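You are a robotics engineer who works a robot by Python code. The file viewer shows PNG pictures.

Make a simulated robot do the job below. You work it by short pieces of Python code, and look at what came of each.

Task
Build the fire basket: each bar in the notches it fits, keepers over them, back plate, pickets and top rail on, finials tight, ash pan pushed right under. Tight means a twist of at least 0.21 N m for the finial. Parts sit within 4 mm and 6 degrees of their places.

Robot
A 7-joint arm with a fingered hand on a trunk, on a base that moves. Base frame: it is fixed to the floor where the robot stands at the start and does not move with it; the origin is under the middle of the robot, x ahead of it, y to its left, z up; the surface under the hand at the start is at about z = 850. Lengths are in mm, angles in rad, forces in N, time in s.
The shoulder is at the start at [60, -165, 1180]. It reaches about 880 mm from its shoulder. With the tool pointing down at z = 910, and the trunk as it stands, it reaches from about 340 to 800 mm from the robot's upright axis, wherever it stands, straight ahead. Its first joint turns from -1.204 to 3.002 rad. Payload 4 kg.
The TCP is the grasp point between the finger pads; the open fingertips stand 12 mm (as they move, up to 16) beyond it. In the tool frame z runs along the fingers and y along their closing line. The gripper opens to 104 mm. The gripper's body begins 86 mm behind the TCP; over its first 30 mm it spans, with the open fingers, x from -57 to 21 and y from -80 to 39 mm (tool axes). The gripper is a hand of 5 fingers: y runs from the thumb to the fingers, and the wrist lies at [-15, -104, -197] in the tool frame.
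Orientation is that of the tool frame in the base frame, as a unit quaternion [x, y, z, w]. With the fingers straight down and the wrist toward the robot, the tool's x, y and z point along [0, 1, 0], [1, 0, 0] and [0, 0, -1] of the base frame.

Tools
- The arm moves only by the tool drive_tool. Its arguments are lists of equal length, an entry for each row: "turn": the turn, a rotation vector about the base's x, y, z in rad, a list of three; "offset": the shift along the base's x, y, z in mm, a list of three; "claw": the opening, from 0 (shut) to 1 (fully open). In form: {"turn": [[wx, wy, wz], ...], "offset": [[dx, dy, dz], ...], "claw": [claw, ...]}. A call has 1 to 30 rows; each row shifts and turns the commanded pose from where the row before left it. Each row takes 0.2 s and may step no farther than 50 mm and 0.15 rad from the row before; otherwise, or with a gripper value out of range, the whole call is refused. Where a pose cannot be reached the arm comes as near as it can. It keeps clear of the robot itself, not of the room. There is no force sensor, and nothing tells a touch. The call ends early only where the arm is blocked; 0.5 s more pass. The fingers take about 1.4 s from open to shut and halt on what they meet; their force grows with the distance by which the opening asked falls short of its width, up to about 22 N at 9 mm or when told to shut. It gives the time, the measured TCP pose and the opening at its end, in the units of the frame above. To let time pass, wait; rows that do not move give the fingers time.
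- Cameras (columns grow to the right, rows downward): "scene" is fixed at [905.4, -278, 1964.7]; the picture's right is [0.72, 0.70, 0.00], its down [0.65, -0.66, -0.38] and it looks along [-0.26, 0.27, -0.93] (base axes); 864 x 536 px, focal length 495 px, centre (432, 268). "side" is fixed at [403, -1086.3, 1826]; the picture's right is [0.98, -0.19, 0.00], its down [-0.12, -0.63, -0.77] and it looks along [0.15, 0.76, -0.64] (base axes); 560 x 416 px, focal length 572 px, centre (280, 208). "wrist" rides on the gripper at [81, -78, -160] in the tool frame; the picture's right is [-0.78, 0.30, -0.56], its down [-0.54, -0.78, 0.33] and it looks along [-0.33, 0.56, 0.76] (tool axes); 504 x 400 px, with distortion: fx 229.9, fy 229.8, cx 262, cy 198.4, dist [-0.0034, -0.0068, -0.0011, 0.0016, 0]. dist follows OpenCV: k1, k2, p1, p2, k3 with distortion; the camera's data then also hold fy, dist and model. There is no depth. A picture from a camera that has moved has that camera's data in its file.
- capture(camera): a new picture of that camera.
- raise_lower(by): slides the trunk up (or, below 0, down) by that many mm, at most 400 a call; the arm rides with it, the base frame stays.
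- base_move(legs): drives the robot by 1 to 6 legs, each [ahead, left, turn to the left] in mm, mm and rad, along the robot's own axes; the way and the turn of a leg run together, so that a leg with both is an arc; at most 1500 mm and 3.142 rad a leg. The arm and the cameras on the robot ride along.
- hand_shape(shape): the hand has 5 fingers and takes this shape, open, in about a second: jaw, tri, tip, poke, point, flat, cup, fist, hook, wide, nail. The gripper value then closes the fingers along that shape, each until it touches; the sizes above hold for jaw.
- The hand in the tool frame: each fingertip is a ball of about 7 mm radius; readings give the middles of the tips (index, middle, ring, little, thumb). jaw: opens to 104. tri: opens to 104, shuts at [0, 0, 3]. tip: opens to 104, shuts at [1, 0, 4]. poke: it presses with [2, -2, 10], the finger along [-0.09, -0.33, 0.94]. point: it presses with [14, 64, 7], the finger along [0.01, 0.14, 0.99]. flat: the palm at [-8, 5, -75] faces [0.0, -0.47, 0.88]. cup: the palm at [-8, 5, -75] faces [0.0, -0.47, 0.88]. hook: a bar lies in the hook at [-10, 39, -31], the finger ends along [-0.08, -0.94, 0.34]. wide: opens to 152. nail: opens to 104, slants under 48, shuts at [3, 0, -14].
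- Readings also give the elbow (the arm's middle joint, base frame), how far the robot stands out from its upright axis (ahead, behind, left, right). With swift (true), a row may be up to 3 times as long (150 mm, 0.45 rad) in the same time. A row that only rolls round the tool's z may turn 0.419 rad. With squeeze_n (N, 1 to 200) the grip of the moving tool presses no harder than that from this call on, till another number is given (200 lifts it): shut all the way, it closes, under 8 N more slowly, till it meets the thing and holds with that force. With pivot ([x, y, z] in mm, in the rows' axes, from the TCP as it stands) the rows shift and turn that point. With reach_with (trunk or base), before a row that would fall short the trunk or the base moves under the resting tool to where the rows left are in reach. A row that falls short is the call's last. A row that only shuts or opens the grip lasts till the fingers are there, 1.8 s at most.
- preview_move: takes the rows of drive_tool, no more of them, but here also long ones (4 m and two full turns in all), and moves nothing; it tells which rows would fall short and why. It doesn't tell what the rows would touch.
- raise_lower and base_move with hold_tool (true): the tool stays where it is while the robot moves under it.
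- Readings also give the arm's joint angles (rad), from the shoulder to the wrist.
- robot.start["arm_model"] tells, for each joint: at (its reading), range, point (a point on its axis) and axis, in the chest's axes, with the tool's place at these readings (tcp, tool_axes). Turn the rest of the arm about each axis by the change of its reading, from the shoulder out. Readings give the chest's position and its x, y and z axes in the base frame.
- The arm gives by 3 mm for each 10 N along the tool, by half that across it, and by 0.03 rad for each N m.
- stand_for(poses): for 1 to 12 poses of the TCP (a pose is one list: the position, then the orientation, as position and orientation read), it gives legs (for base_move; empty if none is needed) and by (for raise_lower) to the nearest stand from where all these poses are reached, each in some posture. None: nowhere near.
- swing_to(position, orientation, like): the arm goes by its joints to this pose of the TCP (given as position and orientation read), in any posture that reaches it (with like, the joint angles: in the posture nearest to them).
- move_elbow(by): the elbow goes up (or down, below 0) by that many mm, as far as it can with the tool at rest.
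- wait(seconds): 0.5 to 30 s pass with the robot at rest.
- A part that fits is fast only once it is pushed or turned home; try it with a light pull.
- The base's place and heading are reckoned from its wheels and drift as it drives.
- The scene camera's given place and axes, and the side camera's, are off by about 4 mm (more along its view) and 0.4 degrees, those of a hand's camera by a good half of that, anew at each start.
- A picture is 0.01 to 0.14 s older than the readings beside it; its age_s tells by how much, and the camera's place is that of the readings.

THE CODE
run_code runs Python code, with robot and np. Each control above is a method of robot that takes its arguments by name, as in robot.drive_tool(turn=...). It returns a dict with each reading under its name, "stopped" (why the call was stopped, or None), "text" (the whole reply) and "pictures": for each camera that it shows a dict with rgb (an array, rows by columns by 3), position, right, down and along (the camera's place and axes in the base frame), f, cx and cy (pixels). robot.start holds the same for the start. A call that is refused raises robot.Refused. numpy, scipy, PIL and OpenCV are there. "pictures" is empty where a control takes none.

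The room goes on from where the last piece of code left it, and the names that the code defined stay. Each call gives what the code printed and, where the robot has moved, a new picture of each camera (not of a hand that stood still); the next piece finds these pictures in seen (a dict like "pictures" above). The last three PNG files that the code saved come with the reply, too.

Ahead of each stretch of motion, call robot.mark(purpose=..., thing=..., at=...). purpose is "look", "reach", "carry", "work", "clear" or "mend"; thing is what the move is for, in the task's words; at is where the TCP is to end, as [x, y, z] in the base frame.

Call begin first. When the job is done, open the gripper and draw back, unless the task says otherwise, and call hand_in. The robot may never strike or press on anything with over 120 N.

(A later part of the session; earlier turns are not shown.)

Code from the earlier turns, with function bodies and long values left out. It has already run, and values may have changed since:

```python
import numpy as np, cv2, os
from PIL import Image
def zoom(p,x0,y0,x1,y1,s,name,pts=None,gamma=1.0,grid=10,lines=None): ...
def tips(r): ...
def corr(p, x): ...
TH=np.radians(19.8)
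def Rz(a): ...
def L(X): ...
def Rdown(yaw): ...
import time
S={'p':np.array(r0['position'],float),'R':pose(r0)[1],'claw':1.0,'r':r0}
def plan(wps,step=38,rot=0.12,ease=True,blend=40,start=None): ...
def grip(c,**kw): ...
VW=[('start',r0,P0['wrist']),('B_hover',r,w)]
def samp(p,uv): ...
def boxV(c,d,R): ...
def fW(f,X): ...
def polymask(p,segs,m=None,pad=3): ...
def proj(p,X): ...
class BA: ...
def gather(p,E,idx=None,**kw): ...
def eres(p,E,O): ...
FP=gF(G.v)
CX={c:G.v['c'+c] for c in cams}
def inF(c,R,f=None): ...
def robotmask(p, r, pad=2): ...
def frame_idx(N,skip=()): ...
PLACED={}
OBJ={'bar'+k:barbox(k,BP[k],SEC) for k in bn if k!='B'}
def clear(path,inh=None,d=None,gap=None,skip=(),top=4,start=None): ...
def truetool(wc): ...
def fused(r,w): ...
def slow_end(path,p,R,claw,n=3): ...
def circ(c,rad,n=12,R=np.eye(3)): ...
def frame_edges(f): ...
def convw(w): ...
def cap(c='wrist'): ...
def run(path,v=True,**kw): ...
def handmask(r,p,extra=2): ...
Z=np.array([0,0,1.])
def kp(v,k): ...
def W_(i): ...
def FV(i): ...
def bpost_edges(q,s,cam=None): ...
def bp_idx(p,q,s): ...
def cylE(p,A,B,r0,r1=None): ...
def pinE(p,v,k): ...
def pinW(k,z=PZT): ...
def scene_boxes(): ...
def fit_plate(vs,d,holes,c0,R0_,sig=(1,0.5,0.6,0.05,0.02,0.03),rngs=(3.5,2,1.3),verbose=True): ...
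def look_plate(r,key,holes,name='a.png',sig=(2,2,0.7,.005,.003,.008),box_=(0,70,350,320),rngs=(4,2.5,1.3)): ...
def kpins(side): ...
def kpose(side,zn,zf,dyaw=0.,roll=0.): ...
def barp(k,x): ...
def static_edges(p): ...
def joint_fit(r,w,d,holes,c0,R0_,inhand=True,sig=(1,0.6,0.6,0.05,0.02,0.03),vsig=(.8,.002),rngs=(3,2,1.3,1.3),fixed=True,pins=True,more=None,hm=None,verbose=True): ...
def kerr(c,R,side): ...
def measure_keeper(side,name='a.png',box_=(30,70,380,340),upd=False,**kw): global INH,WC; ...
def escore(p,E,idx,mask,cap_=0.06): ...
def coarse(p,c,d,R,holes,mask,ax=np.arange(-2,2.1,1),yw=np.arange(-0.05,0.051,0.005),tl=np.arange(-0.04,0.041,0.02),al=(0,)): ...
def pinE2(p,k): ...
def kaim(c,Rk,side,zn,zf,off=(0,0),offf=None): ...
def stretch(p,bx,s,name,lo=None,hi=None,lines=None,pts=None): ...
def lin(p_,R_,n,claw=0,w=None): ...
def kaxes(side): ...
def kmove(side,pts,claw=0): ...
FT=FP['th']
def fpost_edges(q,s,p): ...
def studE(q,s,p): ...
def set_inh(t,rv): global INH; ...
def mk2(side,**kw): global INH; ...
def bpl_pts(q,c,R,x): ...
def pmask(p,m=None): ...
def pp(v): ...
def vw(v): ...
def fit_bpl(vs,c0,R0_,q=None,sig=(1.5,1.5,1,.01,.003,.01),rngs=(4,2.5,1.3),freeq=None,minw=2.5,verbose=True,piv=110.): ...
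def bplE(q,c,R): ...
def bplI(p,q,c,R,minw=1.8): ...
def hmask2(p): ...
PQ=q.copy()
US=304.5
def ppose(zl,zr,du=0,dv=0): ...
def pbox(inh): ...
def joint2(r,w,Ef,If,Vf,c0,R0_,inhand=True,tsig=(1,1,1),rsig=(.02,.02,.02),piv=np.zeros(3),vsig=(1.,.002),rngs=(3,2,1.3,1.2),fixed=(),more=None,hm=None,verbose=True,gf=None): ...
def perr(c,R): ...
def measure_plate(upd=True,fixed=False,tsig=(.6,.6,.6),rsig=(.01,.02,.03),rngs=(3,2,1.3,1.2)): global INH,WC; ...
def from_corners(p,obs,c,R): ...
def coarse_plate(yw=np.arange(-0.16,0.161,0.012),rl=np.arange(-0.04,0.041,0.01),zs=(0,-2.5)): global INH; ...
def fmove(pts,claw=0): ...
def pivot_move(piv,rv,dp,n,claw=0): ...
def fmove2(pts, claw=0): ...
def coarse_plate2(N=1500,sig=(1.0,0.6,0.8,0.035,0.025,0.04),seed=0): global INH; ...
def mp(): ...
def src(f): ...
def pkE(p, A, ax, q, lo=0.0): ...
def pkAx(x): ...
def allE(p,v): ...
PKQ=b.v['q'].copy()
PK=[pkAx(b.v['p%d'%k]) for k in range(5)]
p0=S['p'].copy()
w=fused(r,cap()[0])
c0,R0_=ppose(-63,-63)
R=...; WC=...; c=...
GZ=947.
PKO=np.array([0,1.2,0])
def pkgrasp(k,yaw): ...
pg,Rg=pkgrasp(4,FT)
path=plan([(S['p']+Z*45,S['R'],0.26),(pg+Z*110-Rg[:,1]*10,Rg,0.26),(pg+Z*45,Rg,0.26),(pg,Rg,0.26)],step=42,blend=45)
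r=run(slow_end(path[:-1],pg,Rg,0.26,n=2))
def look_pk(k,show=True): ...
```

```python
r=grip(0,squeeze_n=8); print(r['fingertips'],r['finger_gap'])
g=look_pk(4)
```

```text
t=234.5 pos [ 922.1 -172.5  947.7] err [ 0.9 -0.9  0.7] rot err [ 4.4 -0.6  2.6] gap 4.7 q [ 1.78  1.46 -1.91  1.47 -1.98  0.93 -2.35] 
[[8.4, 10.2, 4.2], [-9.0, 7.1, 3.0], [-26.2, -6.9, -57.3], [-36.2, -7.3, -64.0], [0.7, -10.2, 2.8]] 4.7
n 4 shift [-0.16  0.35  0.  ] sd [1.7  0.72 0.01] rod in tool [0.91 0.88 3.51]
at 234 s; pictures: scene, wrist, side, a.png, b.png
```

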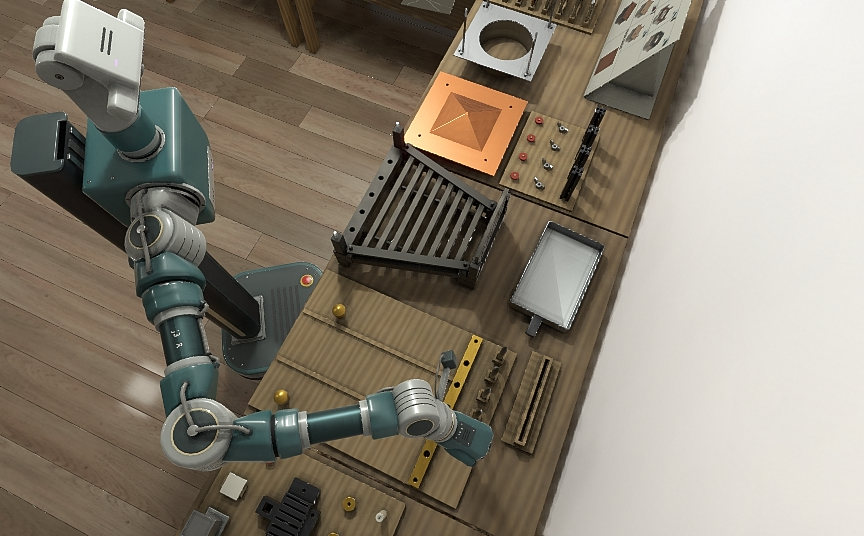

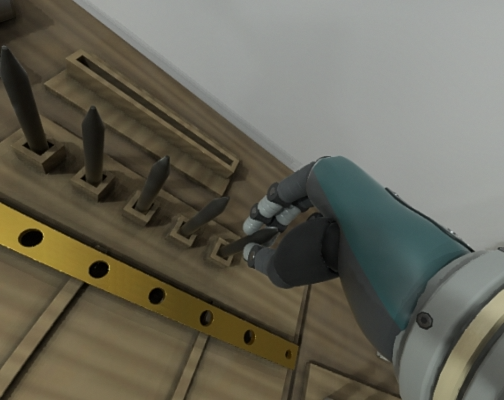

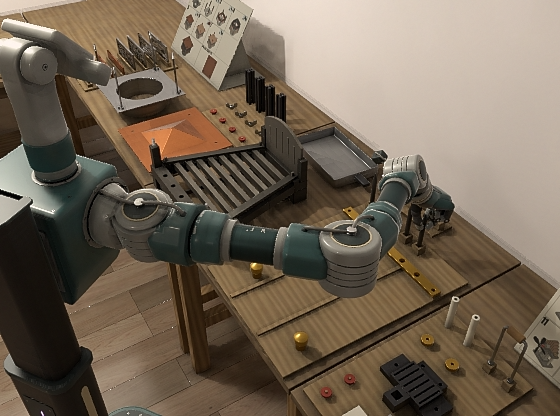

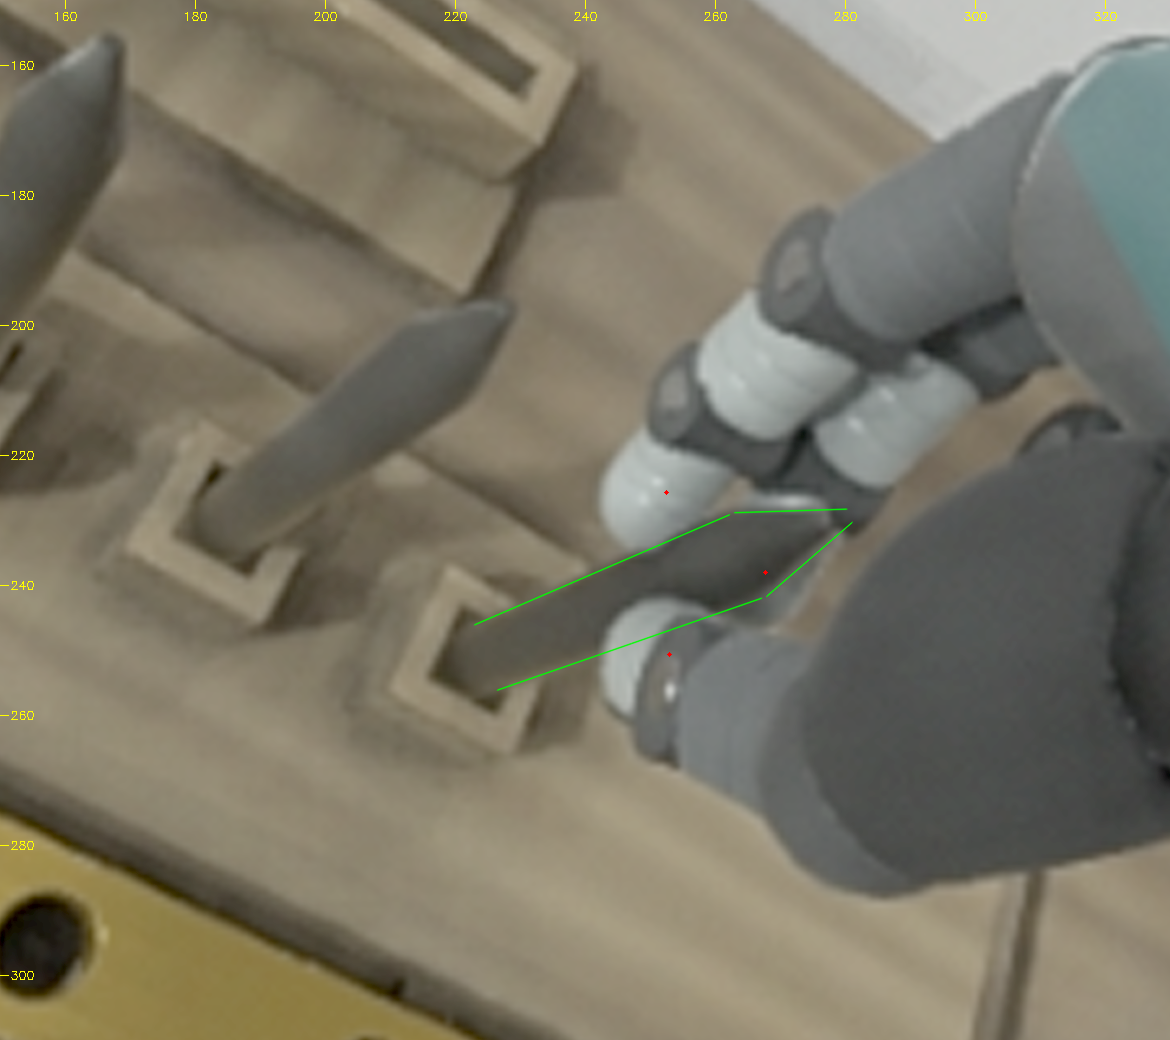

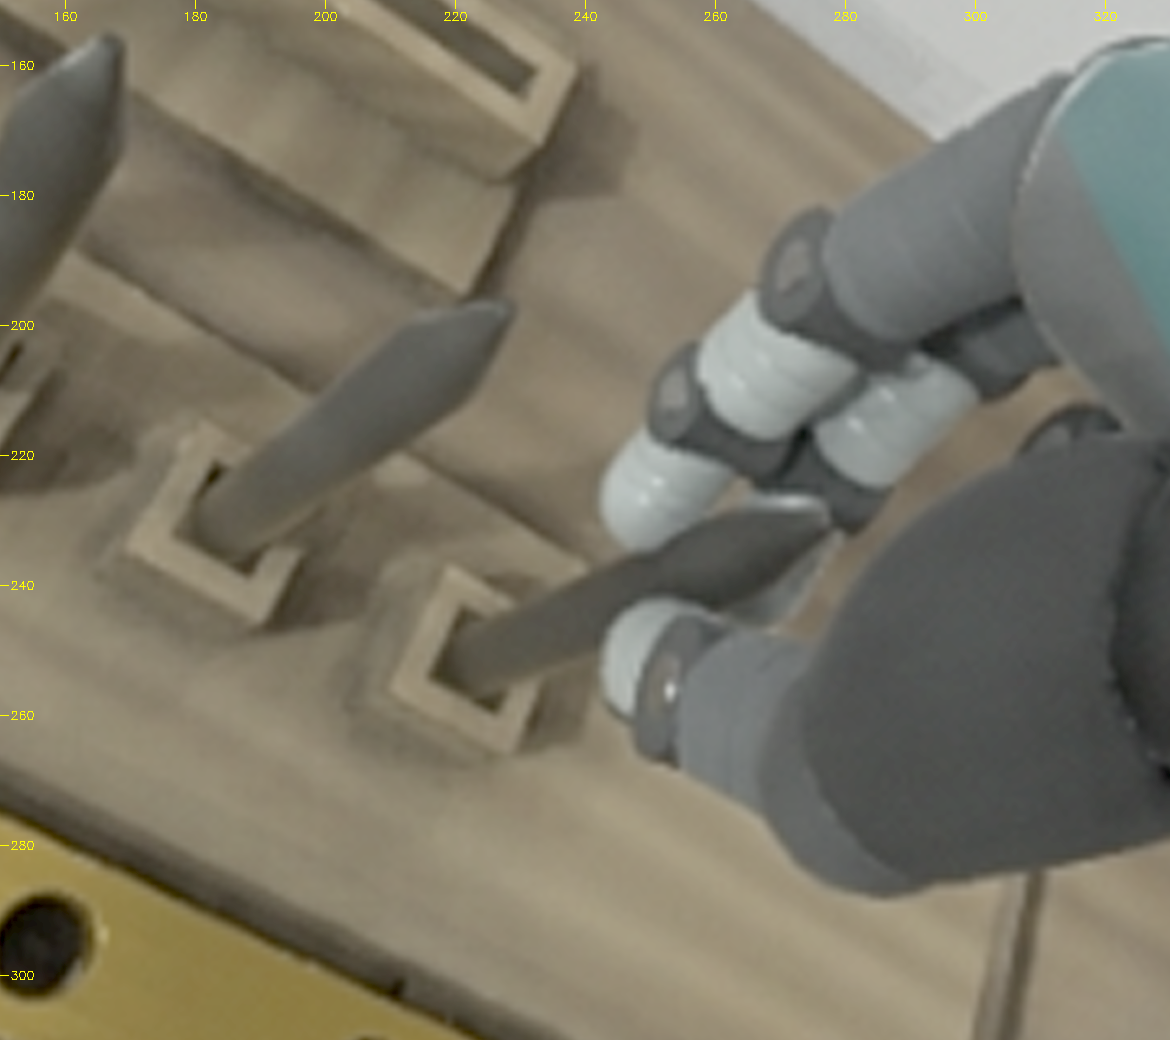

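```python
H0=fW(FP,[0,104,FP['zb']])
robot.mark(purpose='carry',thing='picket',at=(H0+Z*(89-20)).tolist())
p0=S['p'].copy()
r=run([(p0+Z*z,S['R'],0) for z in (4,11,16)]); print(r['fingertips'],r['finger_gap'])
time.sleep(0.4); w=fused(r,cap()[0]); p=corr(w,CX['wrist']); VW.append(('pk',r,w))
A,ax=PK[4]; PKQ=np.array([5.5,100.3,118.8,0.8])
zoom(p,150,150,330,310,6.5,'a.png',gamma=0.6,grid=20,lines=list(pkE(p,A+Z*16,ax,PKQ,10)))
```

```text
t=235.6 pos [ 920.7 -172.3  964.5] err [-0.5 -0.6  1.5] rot err [ 4.4 -0.6  2.6] gap 4.3 q [ 1.8   1.47 -1.88  1.48 -1.98  0.98 -2.37] 
[[10.6, 9.2, 3.3], [-8.4, 6.5, 3.0], [-24.7, -4.6, -65.3], [-36.5, -6.1, -69.9], [0.0, -8.8, 2.5]] 4.3
at 236 s; pictures: scene, wrist, side, a.png
```

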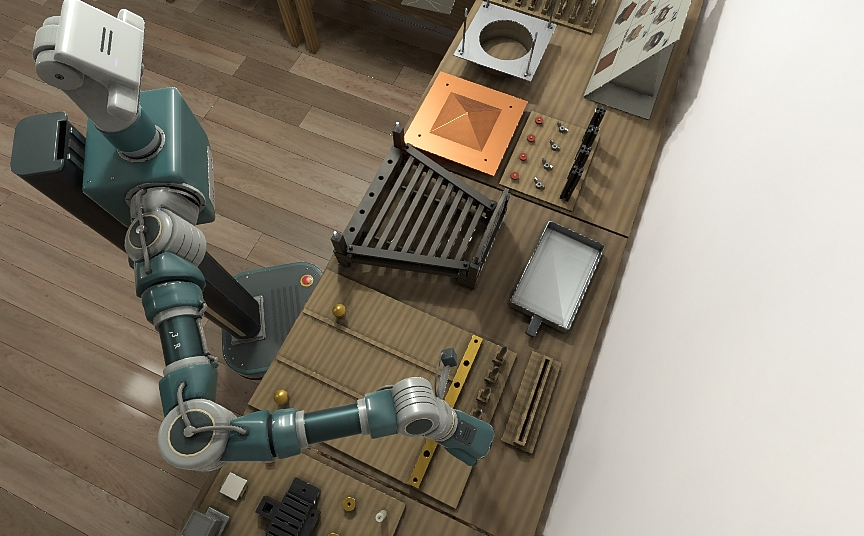

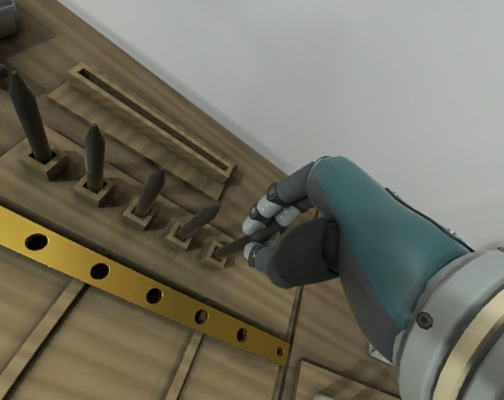

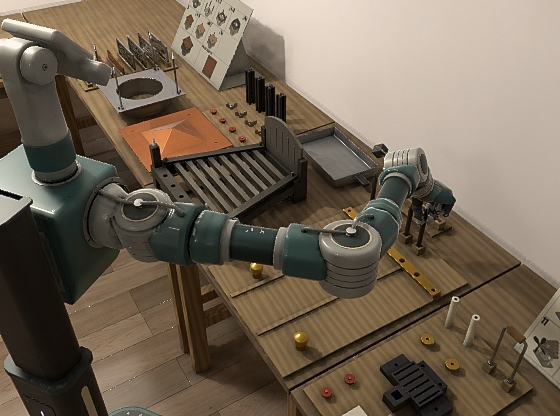

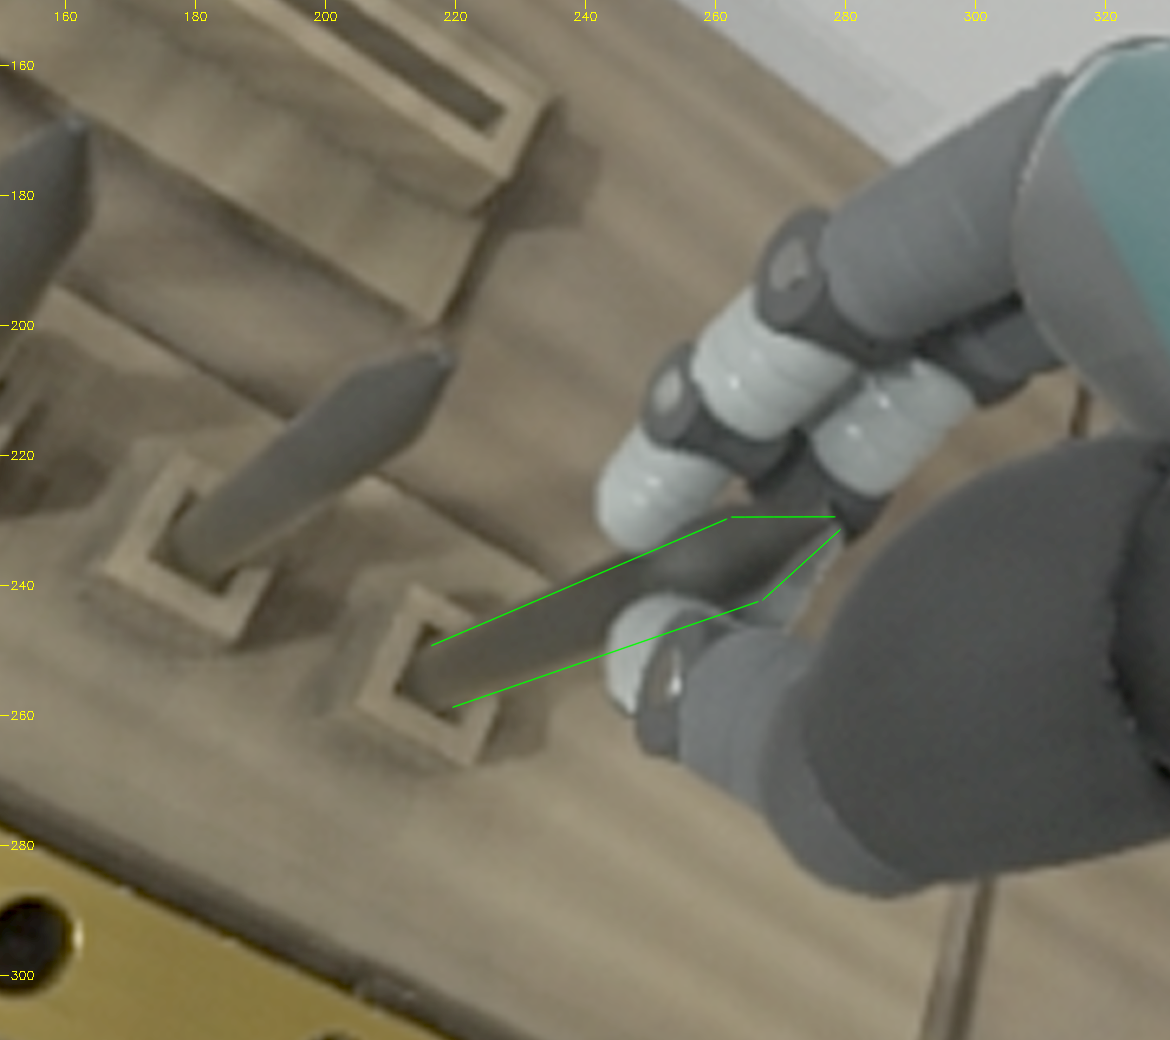

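```python
def drop_pk(k):
    for n in ('pk%d','pkt%d'): OBJ.pop(n%(k+1),None)
PINH=np.array([0.9,0.9,89.5])
def carry_pk(k,v,yaw,hov=5.):
    H=fW(FP,[0,v,FP['zb']]); Rh=Rdown(yaw); ph=H+Z*hov-Rh@PINH; p0=S['p'].copy()
    up=np.r_[p0[:2],1005.]; w1=np.r_[p0[:2],1050.]+(ph-p0)*[.18,.18,0]
    path=plan([(up,S['R'],0),(w1,S['R'],0),(np.r_[ph[:2],1052.],Rh,0),(ph,Rh,0)],step=36,blend=30)
    clear(path,inh=(PINH-[0,0,59],np.eye(3)),d=[11,11,118],gap=4,top=6,skip=('sock%d'%(k+1),))
    return path,ph,Rh
drop_pk(4); path,ph,Rh=carry_pk(4,104,FT); print(np.round([L(x[0]) for x in path]))
```

```text
clear: held-beam 6.8@22, held-pk4 14.0@2, held-pkt4 17.5@2, hand-pkt4 25.0@1, hand-pk4 26.1@0, held-pKR 28.7@12 of 23
[[ 809. -474.  982.]
 [ 799. -461. 1011.]
 [ 778. -437. 1023.]
 [ 757. -412. 1035.]
 [ 736. -387. 1046.]
 [ 714. -360. 1050.]
 [ 691. -334. 1050.]
 [ 669. -307. 1050.]
 [ 647. -281. 1050.]
 [ 625. -254. 1051.]
 [ 602. -227. 1051.]
 [ 580. -201. 1051.]
 [ 558. -174. 1051.]
 [ 536. -148. 1051.]
 [ 513. -121. 1051.]
 [ 491.  -95. 1051.]
 [ 469.  -68. 1051.]
 [ 447.  -42. 1052.]
 [ 424.  -15. 1052.]
 [ 402.   12. 1052.]
 [ 380.   38. 1050.]
 [ 374.   44. 1027.]
 [ 374.   44. 1015.]]
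at 236 s; pictures: none, as the robot has not moved
```

```python
r=run(slow_end(path[:-1],ph,Rh,0,n=2)); print(r['fingertips'],r['finger_gap'])
time.sleep(0.6); w=fused(r,cap()[0]); p=corr(w,CX['wrist']); VW.append(('pkh',r,w))
pm,Rm=truetool(p); A=pm+Rm@PINH; ax=-Rm[:,2]
zoom(p,150,150,330,310,6.5,'a.png',gamma=0.6,grid=20,lines=list(pkE(p,A,ax,PKQ,0))+list(static_edges(p)))
zoom(p,150,150,330,310,6.5,'b.png',gamma=0.6,grid=20)
```

```text
t=241.0 pos [ 335.6  168.6 1016.5] err [-1.7 -0.1  1.2] rot err [ 1.1  1.6 -0.2] gap 4.0 q [ 1.9   0.04 -1.79  1.74 -1.77  1.73 -0.88] 
[[9.6, 8.8, 3.7], [-8.4, 6.5, 3.0], [-26.7, -4.8, -66.2], [-37.1, -4.9, -70.5], [0.0, -8.8, 2.5]] 4.0
at 241 s; pictures: scene, wrist, side, a.png, b.png
```

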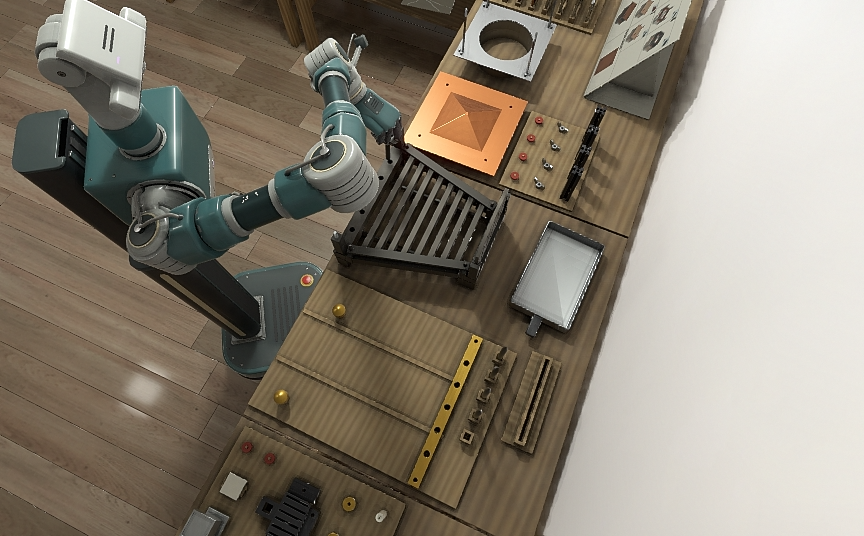

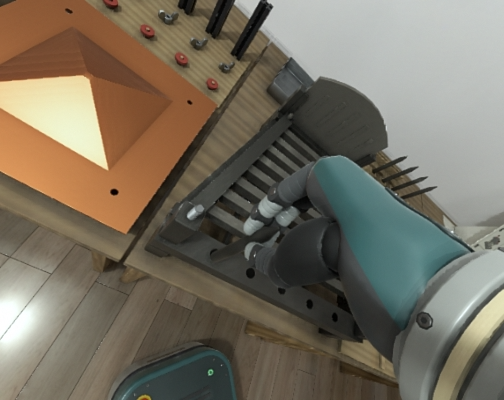

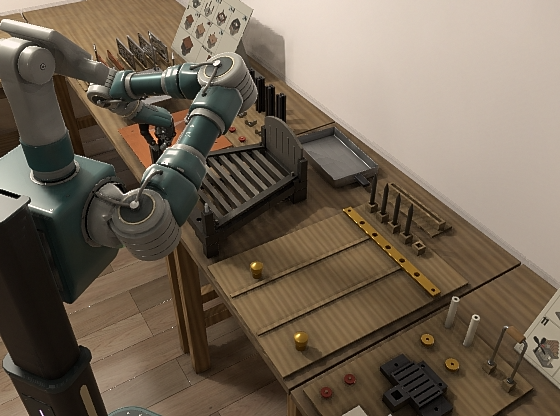

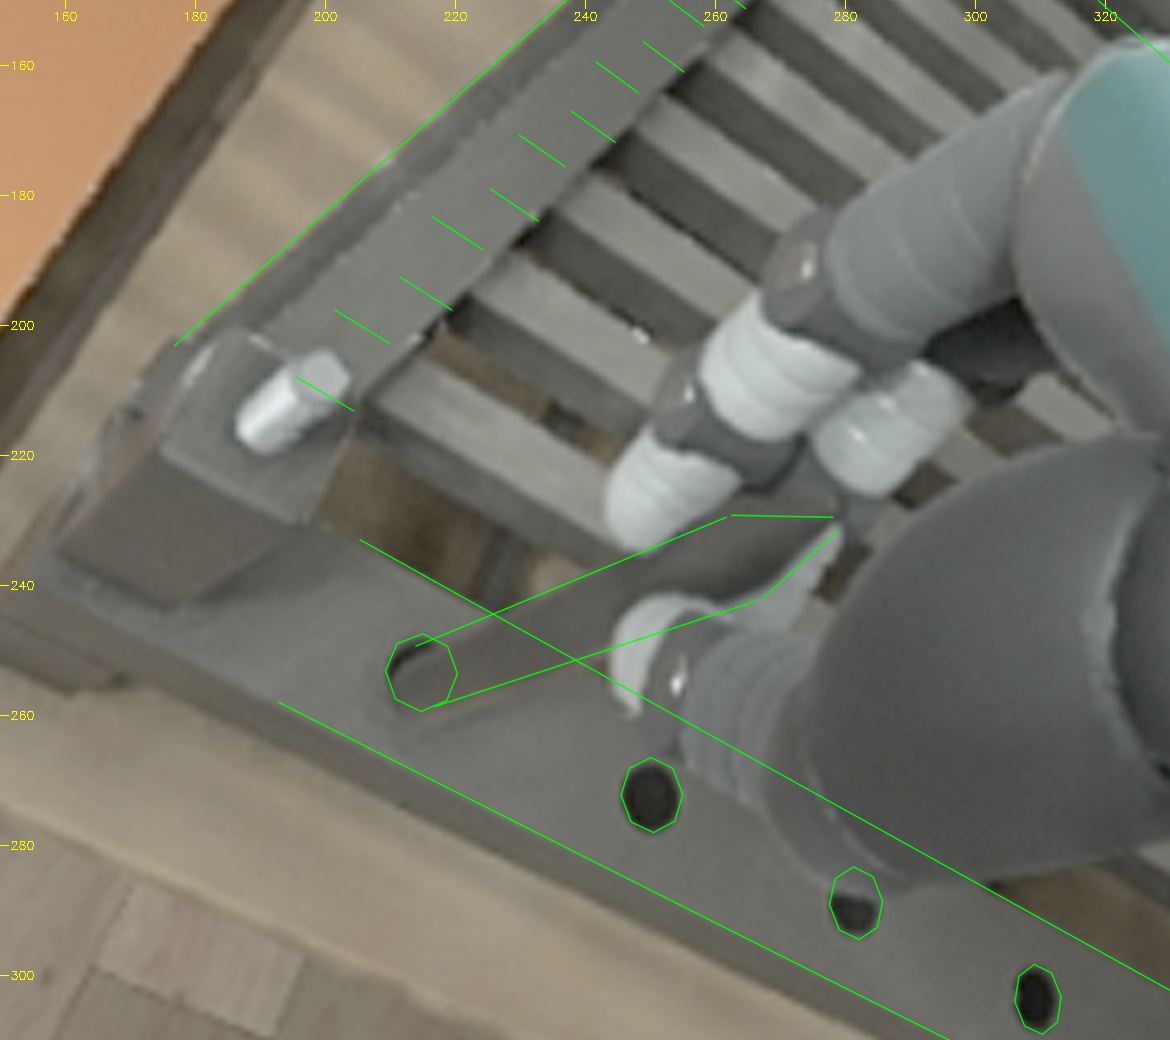

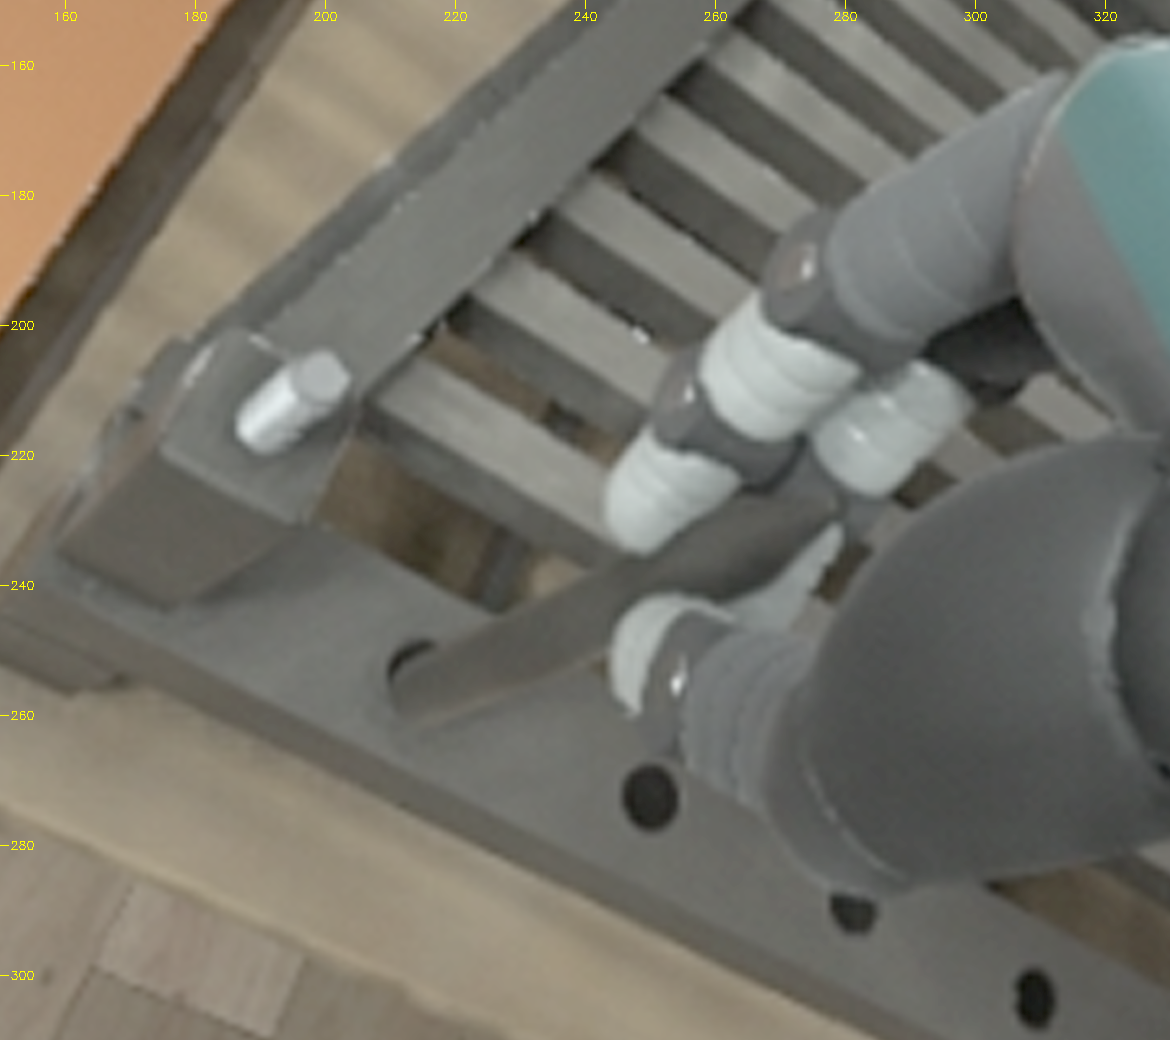

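```python
def pkE2(p,A,ax,q=None):
    q=PKQ if q is None else q
    v=p['position']-A; v=v-ax*(v@ax); v/=np.linalg.norm(v); n=np.cross(ax,v); an=np.linspace(-np.pi/2,np.pi/2,5); k=1/(0.5*(1+np.cos(np.pi/8)))
    P_=A+q[0]*k*(np.outer(np.cos(an),v)+np.outer(np.sin(an),n))
    return np.r_[pkE(p,A,ax,q,1.),np.stack([P_[:-1],P_[1:]],1)]
def rodpoly(p,A,ax,m,dil=2):
    X=np.concatenate([circ(A+ax*h,r_,8)[:,0] for h,r_ in ((0,5.5),(100,5.5),(119,1))]); return polymask(p,X,m,dil)
def fmask(r,p):
    m=np.zeros(p['rgb'].shape[:2],np.uint8)
    cv2.fillPoly(m,[np.array([[305,165],[335,152],[504,228],[504,400],[395,400],[392,360],[362,325],[345,298],[339,280],[308,285],[285,289],[268,277],[250,267],[243,258],[243,245],[250,240],[262,242],[274,246],[280,234],[283,222],[260,220],[252,233],[245,233],[241,225],[262,182]])],1)
    return cv2.dilate(m,np.ones((3,3),np.uint8))>0
PKP={}
def measure_pk(v,init=None,show=True,use_scene=True,tz=.6,rngs=(3,2,1.3,1.1)):
    global PINH,PAX,WC
    time.sleep(0.5); r=S['r']; w=fused(r,cap()[0]); VW.append(('pkh',r,w)); hm=fmask(r,w); sc=corr(cap('scene')[0],CX['scene'])
    b=BA(); b.add('n',np.zeros(6),[1.]*3+[.002]*3); b.add('g',[0.9,0.9,89.5],[.8,.8,tz]); b.add('t',np.zeros(2),[4,4]); b.add('s',np.zeros(2),[.5,.5])
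    if init is not None: b.v['t']=np.array(init,float)
    view=lambda v_:corr(w,CX['wrist']+v_['n'])
    def pz(v_):
        pm,Rm=truetool(view(v_)); G=np.r_[v_['g'][:2],3.]; B=np.r_[np.array([.9,.9])+v_['t'],v_['g'][2]]; a=(G-B)/np.linalg.norm(G-B); return pm+Rm@B,Rm@a
    def scv(v_): q=dict(sc); q['cx']=sc['cx']+v_['s'][0]; q['cy']=sc['cy']+v_['s'][1]; return q
    # coarse search
    p=view(b.v); best=(-1,None)
    for tx in np.arange(-7,7.1,.7):
        for ty in np.arange(-7,7.1,.7):
            d=dict(b.v); d['t']=np.array([tx,ty]); E=pkE2(p,*pz(d)); s=escore(p,E,[0,1,4,5,6,7],hm,0.03)-0.0004*(tx*tx+ty*ty)
            if s>best[0]: best=(s,d['t'])
    if init is None: b.v['t']=best[1]
    E0,N=frame_edges(FP); E1=E0[[j for j in frame_idx(N,()) if N[j][0] not in('near','far','end')]]
    for it,rng in enumerate(rngs):
        p=view(b.v); mk=rodpoly(p,*pz(b.v),hm,1)
        for k,(A_,a_) in PKP.items(): mk=rodpoly(p,A_,a_,mk,1)
        for k in ('KL','KR','plate'): mk=polymask(p,boxV(*PLACED[k]),mk,1)
        for s in (1,-1): mk=polymask(p,boxV(fW(FP,[0,s*157.7,962]),[20,20,86],Rz(FT)),mk,1)
        O1=gather(p,E1,rng=min(rng,2),seg=9,mask=mk,trim=0.3)
        O2=gather(p,pkE2(p,*pz(b.v)),rng=min(rng,1.6),seg=6,mask=hm,trim=0.2,minc=0.005)
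        q=scv(b.v); ms=robotmask(q,r)
        O3=gather(q,pkE2(q,*pz(b.v)),[0,1],rng=1.0,seg=5,mask=None,trim=0.5,minc=0.015) if use_scene and it else np.zeros((0,7))
        if len(O3): O3=O3[O3[:,1]<0.6]
        O4=gather(q,E1,rng=1.0,seg=9,mask=rodpoly(q,*pz(b.v),ms,1),trim=0.1)
        def fun(v_):
            p=view(v_); z=pz(v_); q=scv(v_)
            return [eres(p,E1,O1)/0.35,eres(p,pkE2(p,*z),O2)/0.3,eres(q,pkE2(q,*z),O3)/0.4,eres(q,E1,O4)/0.4]
        b.solve(fun,nfev=6)
    rs=fun(b.v); A,ax=pz(b.v); WC=p=view(b.v); pm,Rm=truetool(p); PINH=Rm.T@(A-pm); PAX=Rm.T@ax
    e=inF(A,np.eye(3))[0]-[0,v,FP['zb']]; tl=Rz(FT).T@ax
    print('n',[len(x) for x in rs],'rms',[round(float(np.sqrt(np.mean(x**2))),1) for x in rs if len(x)],'view',b.v['n'][:3].round(2),(b.v['n'][3:]*1000).round(1),'sc',b.v['s'].round(2),'coarse',best[1].round(1))
    print('bottom-hole (u,v,z)',e.round(2),'lean',(tl[:2]*1000).round(0),'in hand',PINH.round(2),'g',b.v['g'].round(2),'sd',b.sd['t'].round(2))
    if show:
        LN=list(pkE2(p,A,ax))+list(E1); u0,v0=proj(p,fW(FP,[0,v,FP['zb']]))[0]; row=[]
        for ln in (LN,None):
            a=p['rgb'][int(v0)-8:int(v0)+10,int(u0)-8:int(u0)+14]; stretch(p,(u0-14,v0-28,u0+36,v0+16),11.5,'b.png',lo=np.percentile(a,3)-5,hi=np.percentile(a,98)+15,lines=ln); row.append(np.array(Image.open('b.png'))[:500,:570])
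        q=scv(b.v); u0,v0=proj(q,fW(FP,[0,v,FP['zb']]))[0]; row2=[]
        for ln in (list(pkE2(q,A,ax))+list(E1),None): stretch(q,(u0-18,v0-22,u0+18,v0+10),16,'b.png',lines=ln); row2.append(np.array(Image.open('b.png'))[:500,:570])
        Image.fromarray(np.vstack([np.hstack(row),np.hstack(row2)])).save('b.png')
    return e,tl
e,tl=measure_pk(104)
```

```text
n [65, 18, 6, 39] rms [0.6, 1.1, 1.2, 0.6] view [ 0.14 -0.19 -1.53] [1.8 1.5 2.4] sc [ 0.07 -0.08] coarse [ 2.1 -2.8]
bottom-hole (u,v,z) [-4.31  2.84  6.76] lean [16. -7.] in hand [ 2.45 -1.45 89.83] g [ 1.89  0.09 89.83] sd [0.28 0.26]
at 241 s; pictures: b.png
```

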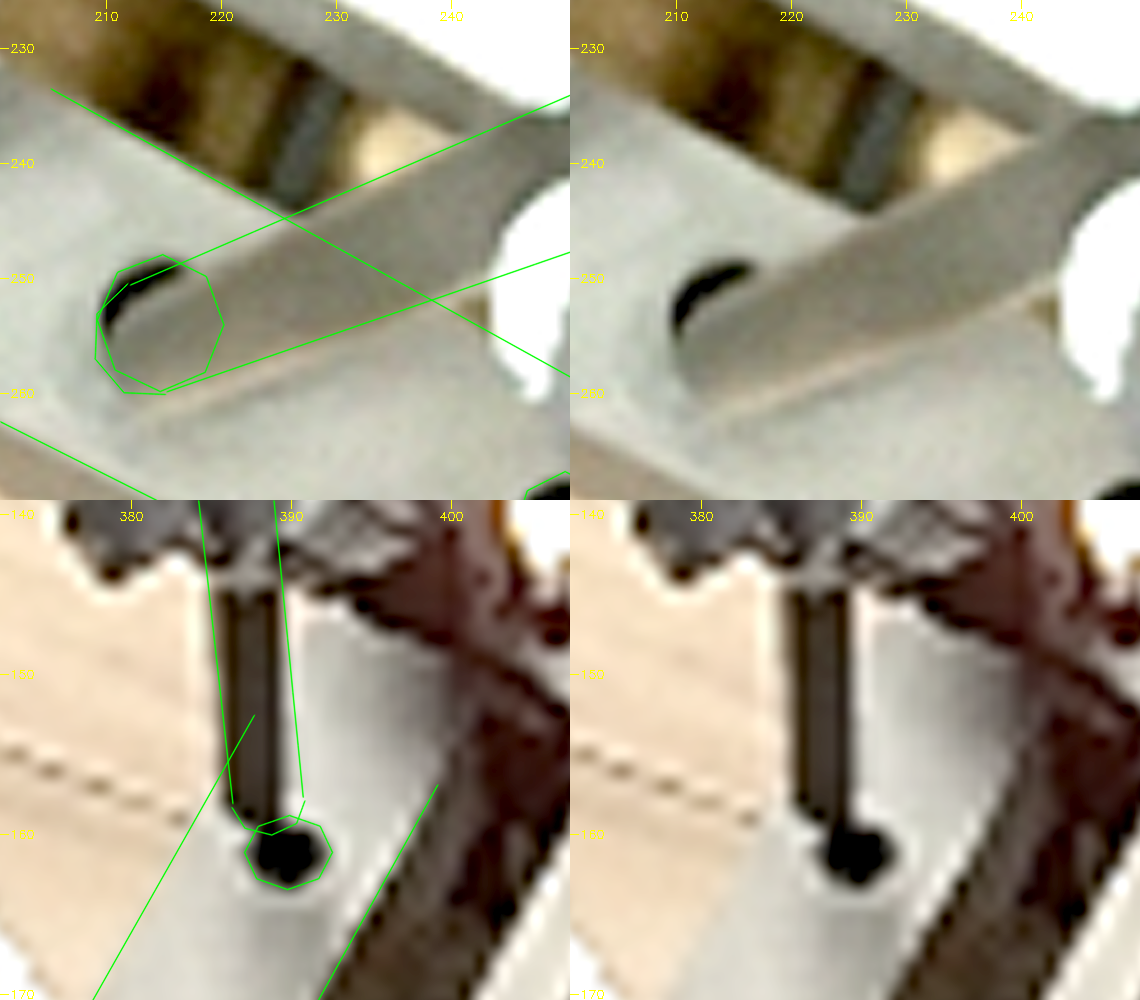

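```python
e,tl=measure_pk(104,init=(0.8,-4.8),rngs=(1.5,1.3,1.1,1.0))
```

```text
n [65, 20, 6, 40] rms [0.6, 1.5, 1.1, 0.6] view [ 0.15 -0.21 -1.49] [1.8 1.5 2.4] sc [ 0.09 -0.09] coarse [ 1.4 -2.8]
bottom-hole (u,v,z) [-4.34  2.53  6.53] lean [15. -4.] in hand [ 2.15 -1.5  90.02] g [ 1.860e+00 -6.000e-02  9.002e+01] sd [0.28 0.25]
at 241 s; pictures: b.png
```

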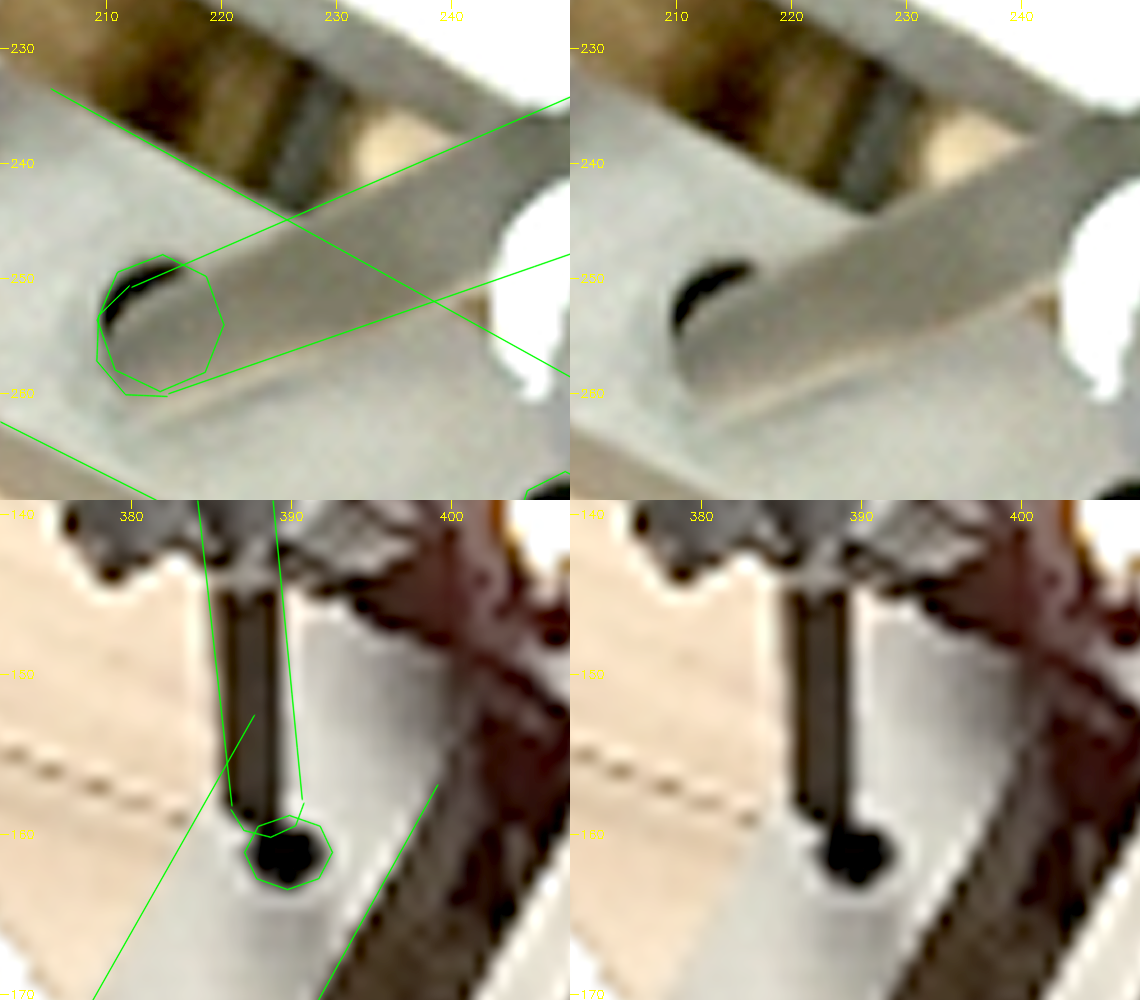

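```python
p=WC; im=p['rgb'].astype(float)
ch=cv2.GaussianBlur(im[...,0]-im[...,2],(0,0),0.7); lu=im.mean(2)
q=dict(p); q['rgb']=np.clip(np.stack([(ch+2)*14]*3,-1),0,255).astype(np.uint8)
zoom(q,200,225,250,270,12,'a.png',grid=10)
q['rgb']=np.clip(np.stack([(lu-40)*6]*3,-1),0,255).astype(np.uint8)
zoom(q,200,225,250,270,12,'b.png',grid=10)
Image.fromarray(np.hstack([np.array(Image.open('a.png')),np.array(Image.open('b.png'))])).save('a.png')
np.set_printoptions(linewidth=220)
print(np.arange(207,224)); print(lu[246:265,207:224].round().astype(int)); print((im[...,0]-im[...,2])[246:265,207:224].round().astype(int))
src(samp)
```

```text
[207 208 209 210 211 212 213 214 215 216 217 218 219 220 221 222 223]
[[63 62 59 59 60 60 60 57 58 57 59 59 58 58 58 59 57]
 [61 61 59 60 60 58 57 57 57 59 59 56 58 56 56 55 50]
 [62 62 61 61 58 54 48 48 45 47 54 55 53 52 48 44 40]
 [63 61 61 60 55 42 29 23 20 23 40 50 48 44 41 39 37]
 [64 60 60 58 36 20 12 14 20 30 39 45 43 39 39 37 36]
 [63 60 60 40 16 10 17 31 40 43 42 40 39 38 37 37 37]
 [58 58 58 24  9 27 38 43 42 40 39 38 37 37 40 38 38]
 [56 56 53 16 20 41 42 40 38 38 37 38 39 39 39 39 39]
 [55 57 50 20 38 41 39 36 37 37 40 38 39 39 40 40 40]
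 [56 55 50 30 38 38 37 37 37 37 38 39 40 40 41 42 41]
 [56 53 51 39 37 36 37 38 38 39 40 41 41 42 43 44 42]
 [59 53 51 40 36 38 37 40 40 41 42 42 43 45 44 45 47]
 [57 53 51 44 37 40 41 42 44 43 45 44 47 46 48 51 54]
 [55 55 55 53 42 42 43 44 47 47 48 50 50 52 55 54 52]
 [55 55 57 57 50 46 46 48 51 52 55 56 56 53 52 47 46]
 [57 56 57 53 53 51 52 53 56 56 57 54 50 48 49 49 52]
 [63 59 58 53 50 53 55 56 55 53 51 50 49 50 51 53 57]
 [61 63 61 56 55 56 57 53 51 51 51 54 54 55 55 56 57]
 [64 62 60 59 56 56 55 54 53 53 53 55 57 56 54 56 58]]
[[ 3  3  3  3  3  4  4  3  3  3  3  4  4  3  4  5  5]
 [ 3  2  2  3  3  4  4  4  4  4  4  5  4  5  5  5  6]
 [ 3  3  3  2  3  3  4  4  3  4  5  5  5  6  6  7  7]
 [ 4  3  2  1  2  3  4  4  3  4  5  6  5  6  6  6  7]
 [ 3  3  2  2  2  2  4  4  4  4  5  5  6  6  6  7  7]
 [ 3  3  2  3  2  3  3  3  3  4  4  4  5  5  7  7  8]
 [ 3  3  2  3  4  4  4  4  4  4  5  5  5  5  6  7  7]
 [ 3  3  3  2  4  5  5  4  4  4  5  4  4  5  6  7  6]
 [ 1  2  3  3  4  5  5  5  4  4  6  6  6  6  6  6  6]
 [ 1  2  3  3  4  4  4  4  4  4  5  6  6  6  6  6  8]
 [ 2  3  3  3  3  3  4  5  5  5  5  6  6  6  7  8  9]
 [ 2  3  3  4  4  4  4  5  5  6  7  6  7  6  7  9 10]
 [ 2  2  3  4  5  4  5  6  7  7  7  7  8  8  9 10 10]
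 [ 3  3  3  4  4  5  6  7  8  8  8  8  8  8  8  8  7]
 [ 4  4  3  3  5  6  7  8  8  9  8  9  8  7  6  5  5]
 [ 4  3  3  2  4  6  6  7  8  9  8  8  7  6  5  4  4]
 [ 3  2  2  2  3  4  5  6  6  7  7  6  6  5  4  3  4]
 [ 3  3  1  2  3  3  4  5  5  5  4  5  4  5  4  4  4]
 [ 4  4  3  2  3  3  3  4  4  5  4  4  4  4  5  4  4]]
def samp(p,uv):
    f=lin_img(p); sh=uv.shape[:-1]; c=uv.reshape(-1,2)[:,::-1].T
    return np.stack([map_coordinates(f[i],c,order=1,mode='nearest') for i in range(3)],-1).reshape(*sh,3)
at 241 s; pictures: b.png, a.png
```

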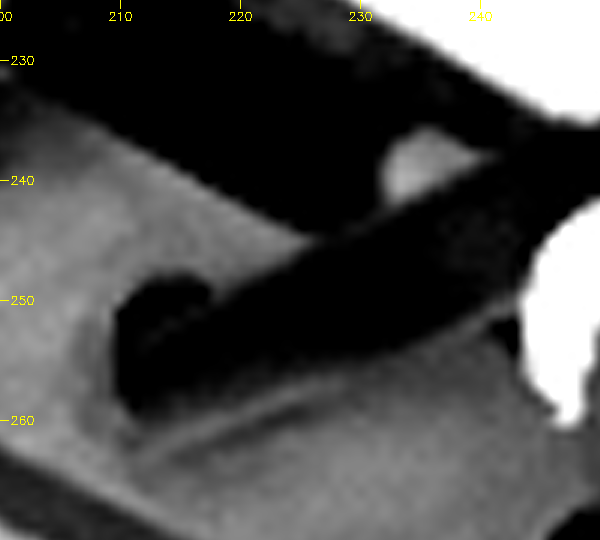

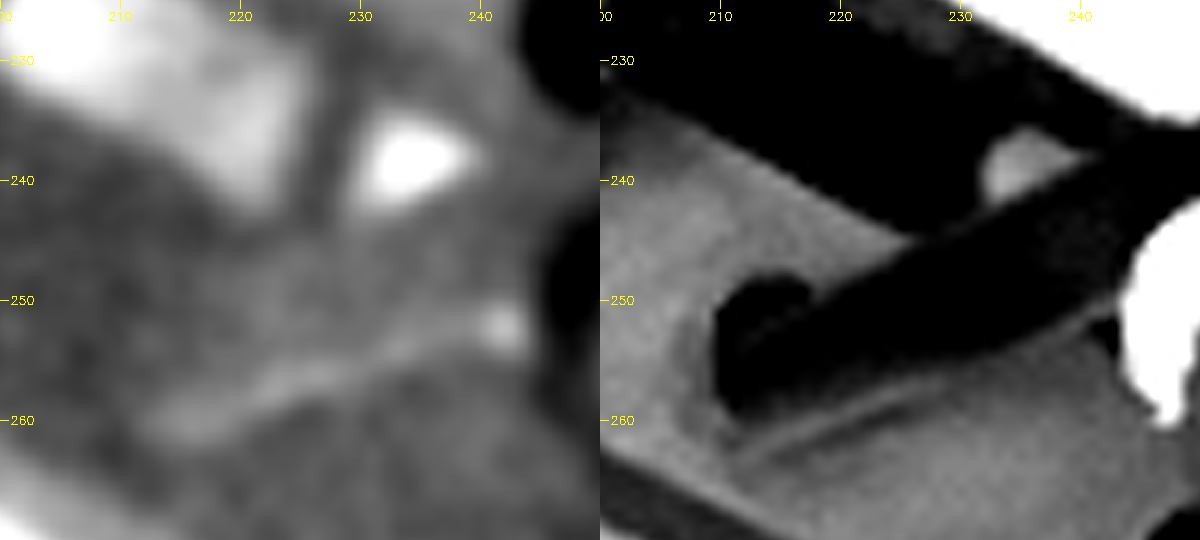

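```python
r=fmove([np.array([5.2,-2.0,0.5])*t for t in (0.5,0.9,1.0)])
e,tl=measure_pk(104)
```

```text
t=242.7 pos [ 341.7  167.7 1016.6] err [-1.1 -0.9  0.8] rot err [ 0.   0.  -0.2] gap 4.2 q [ 1.9   0.06 -1.8   1.75 -1.78  1.73 -0.89] 
n [72, 19, 4, 35] rms [0.6, 1.8, 0.4, 0.6] view [ 0.24  0.03 -0.69] [0.4 2.4 2.9] sc [ 0.18 -0.1 ] coarse [ 7.  -6.3]
bottom-hole (u,v,z) [-2.    3.09  6.33] lean [ 64. -51.] in hand [ 5.62 -4.85 89.74] g [ 1.11  0.86 89.74] sd [0.25 0.29]
at 243 s; pictures: scene, wrist, side, b.png
```

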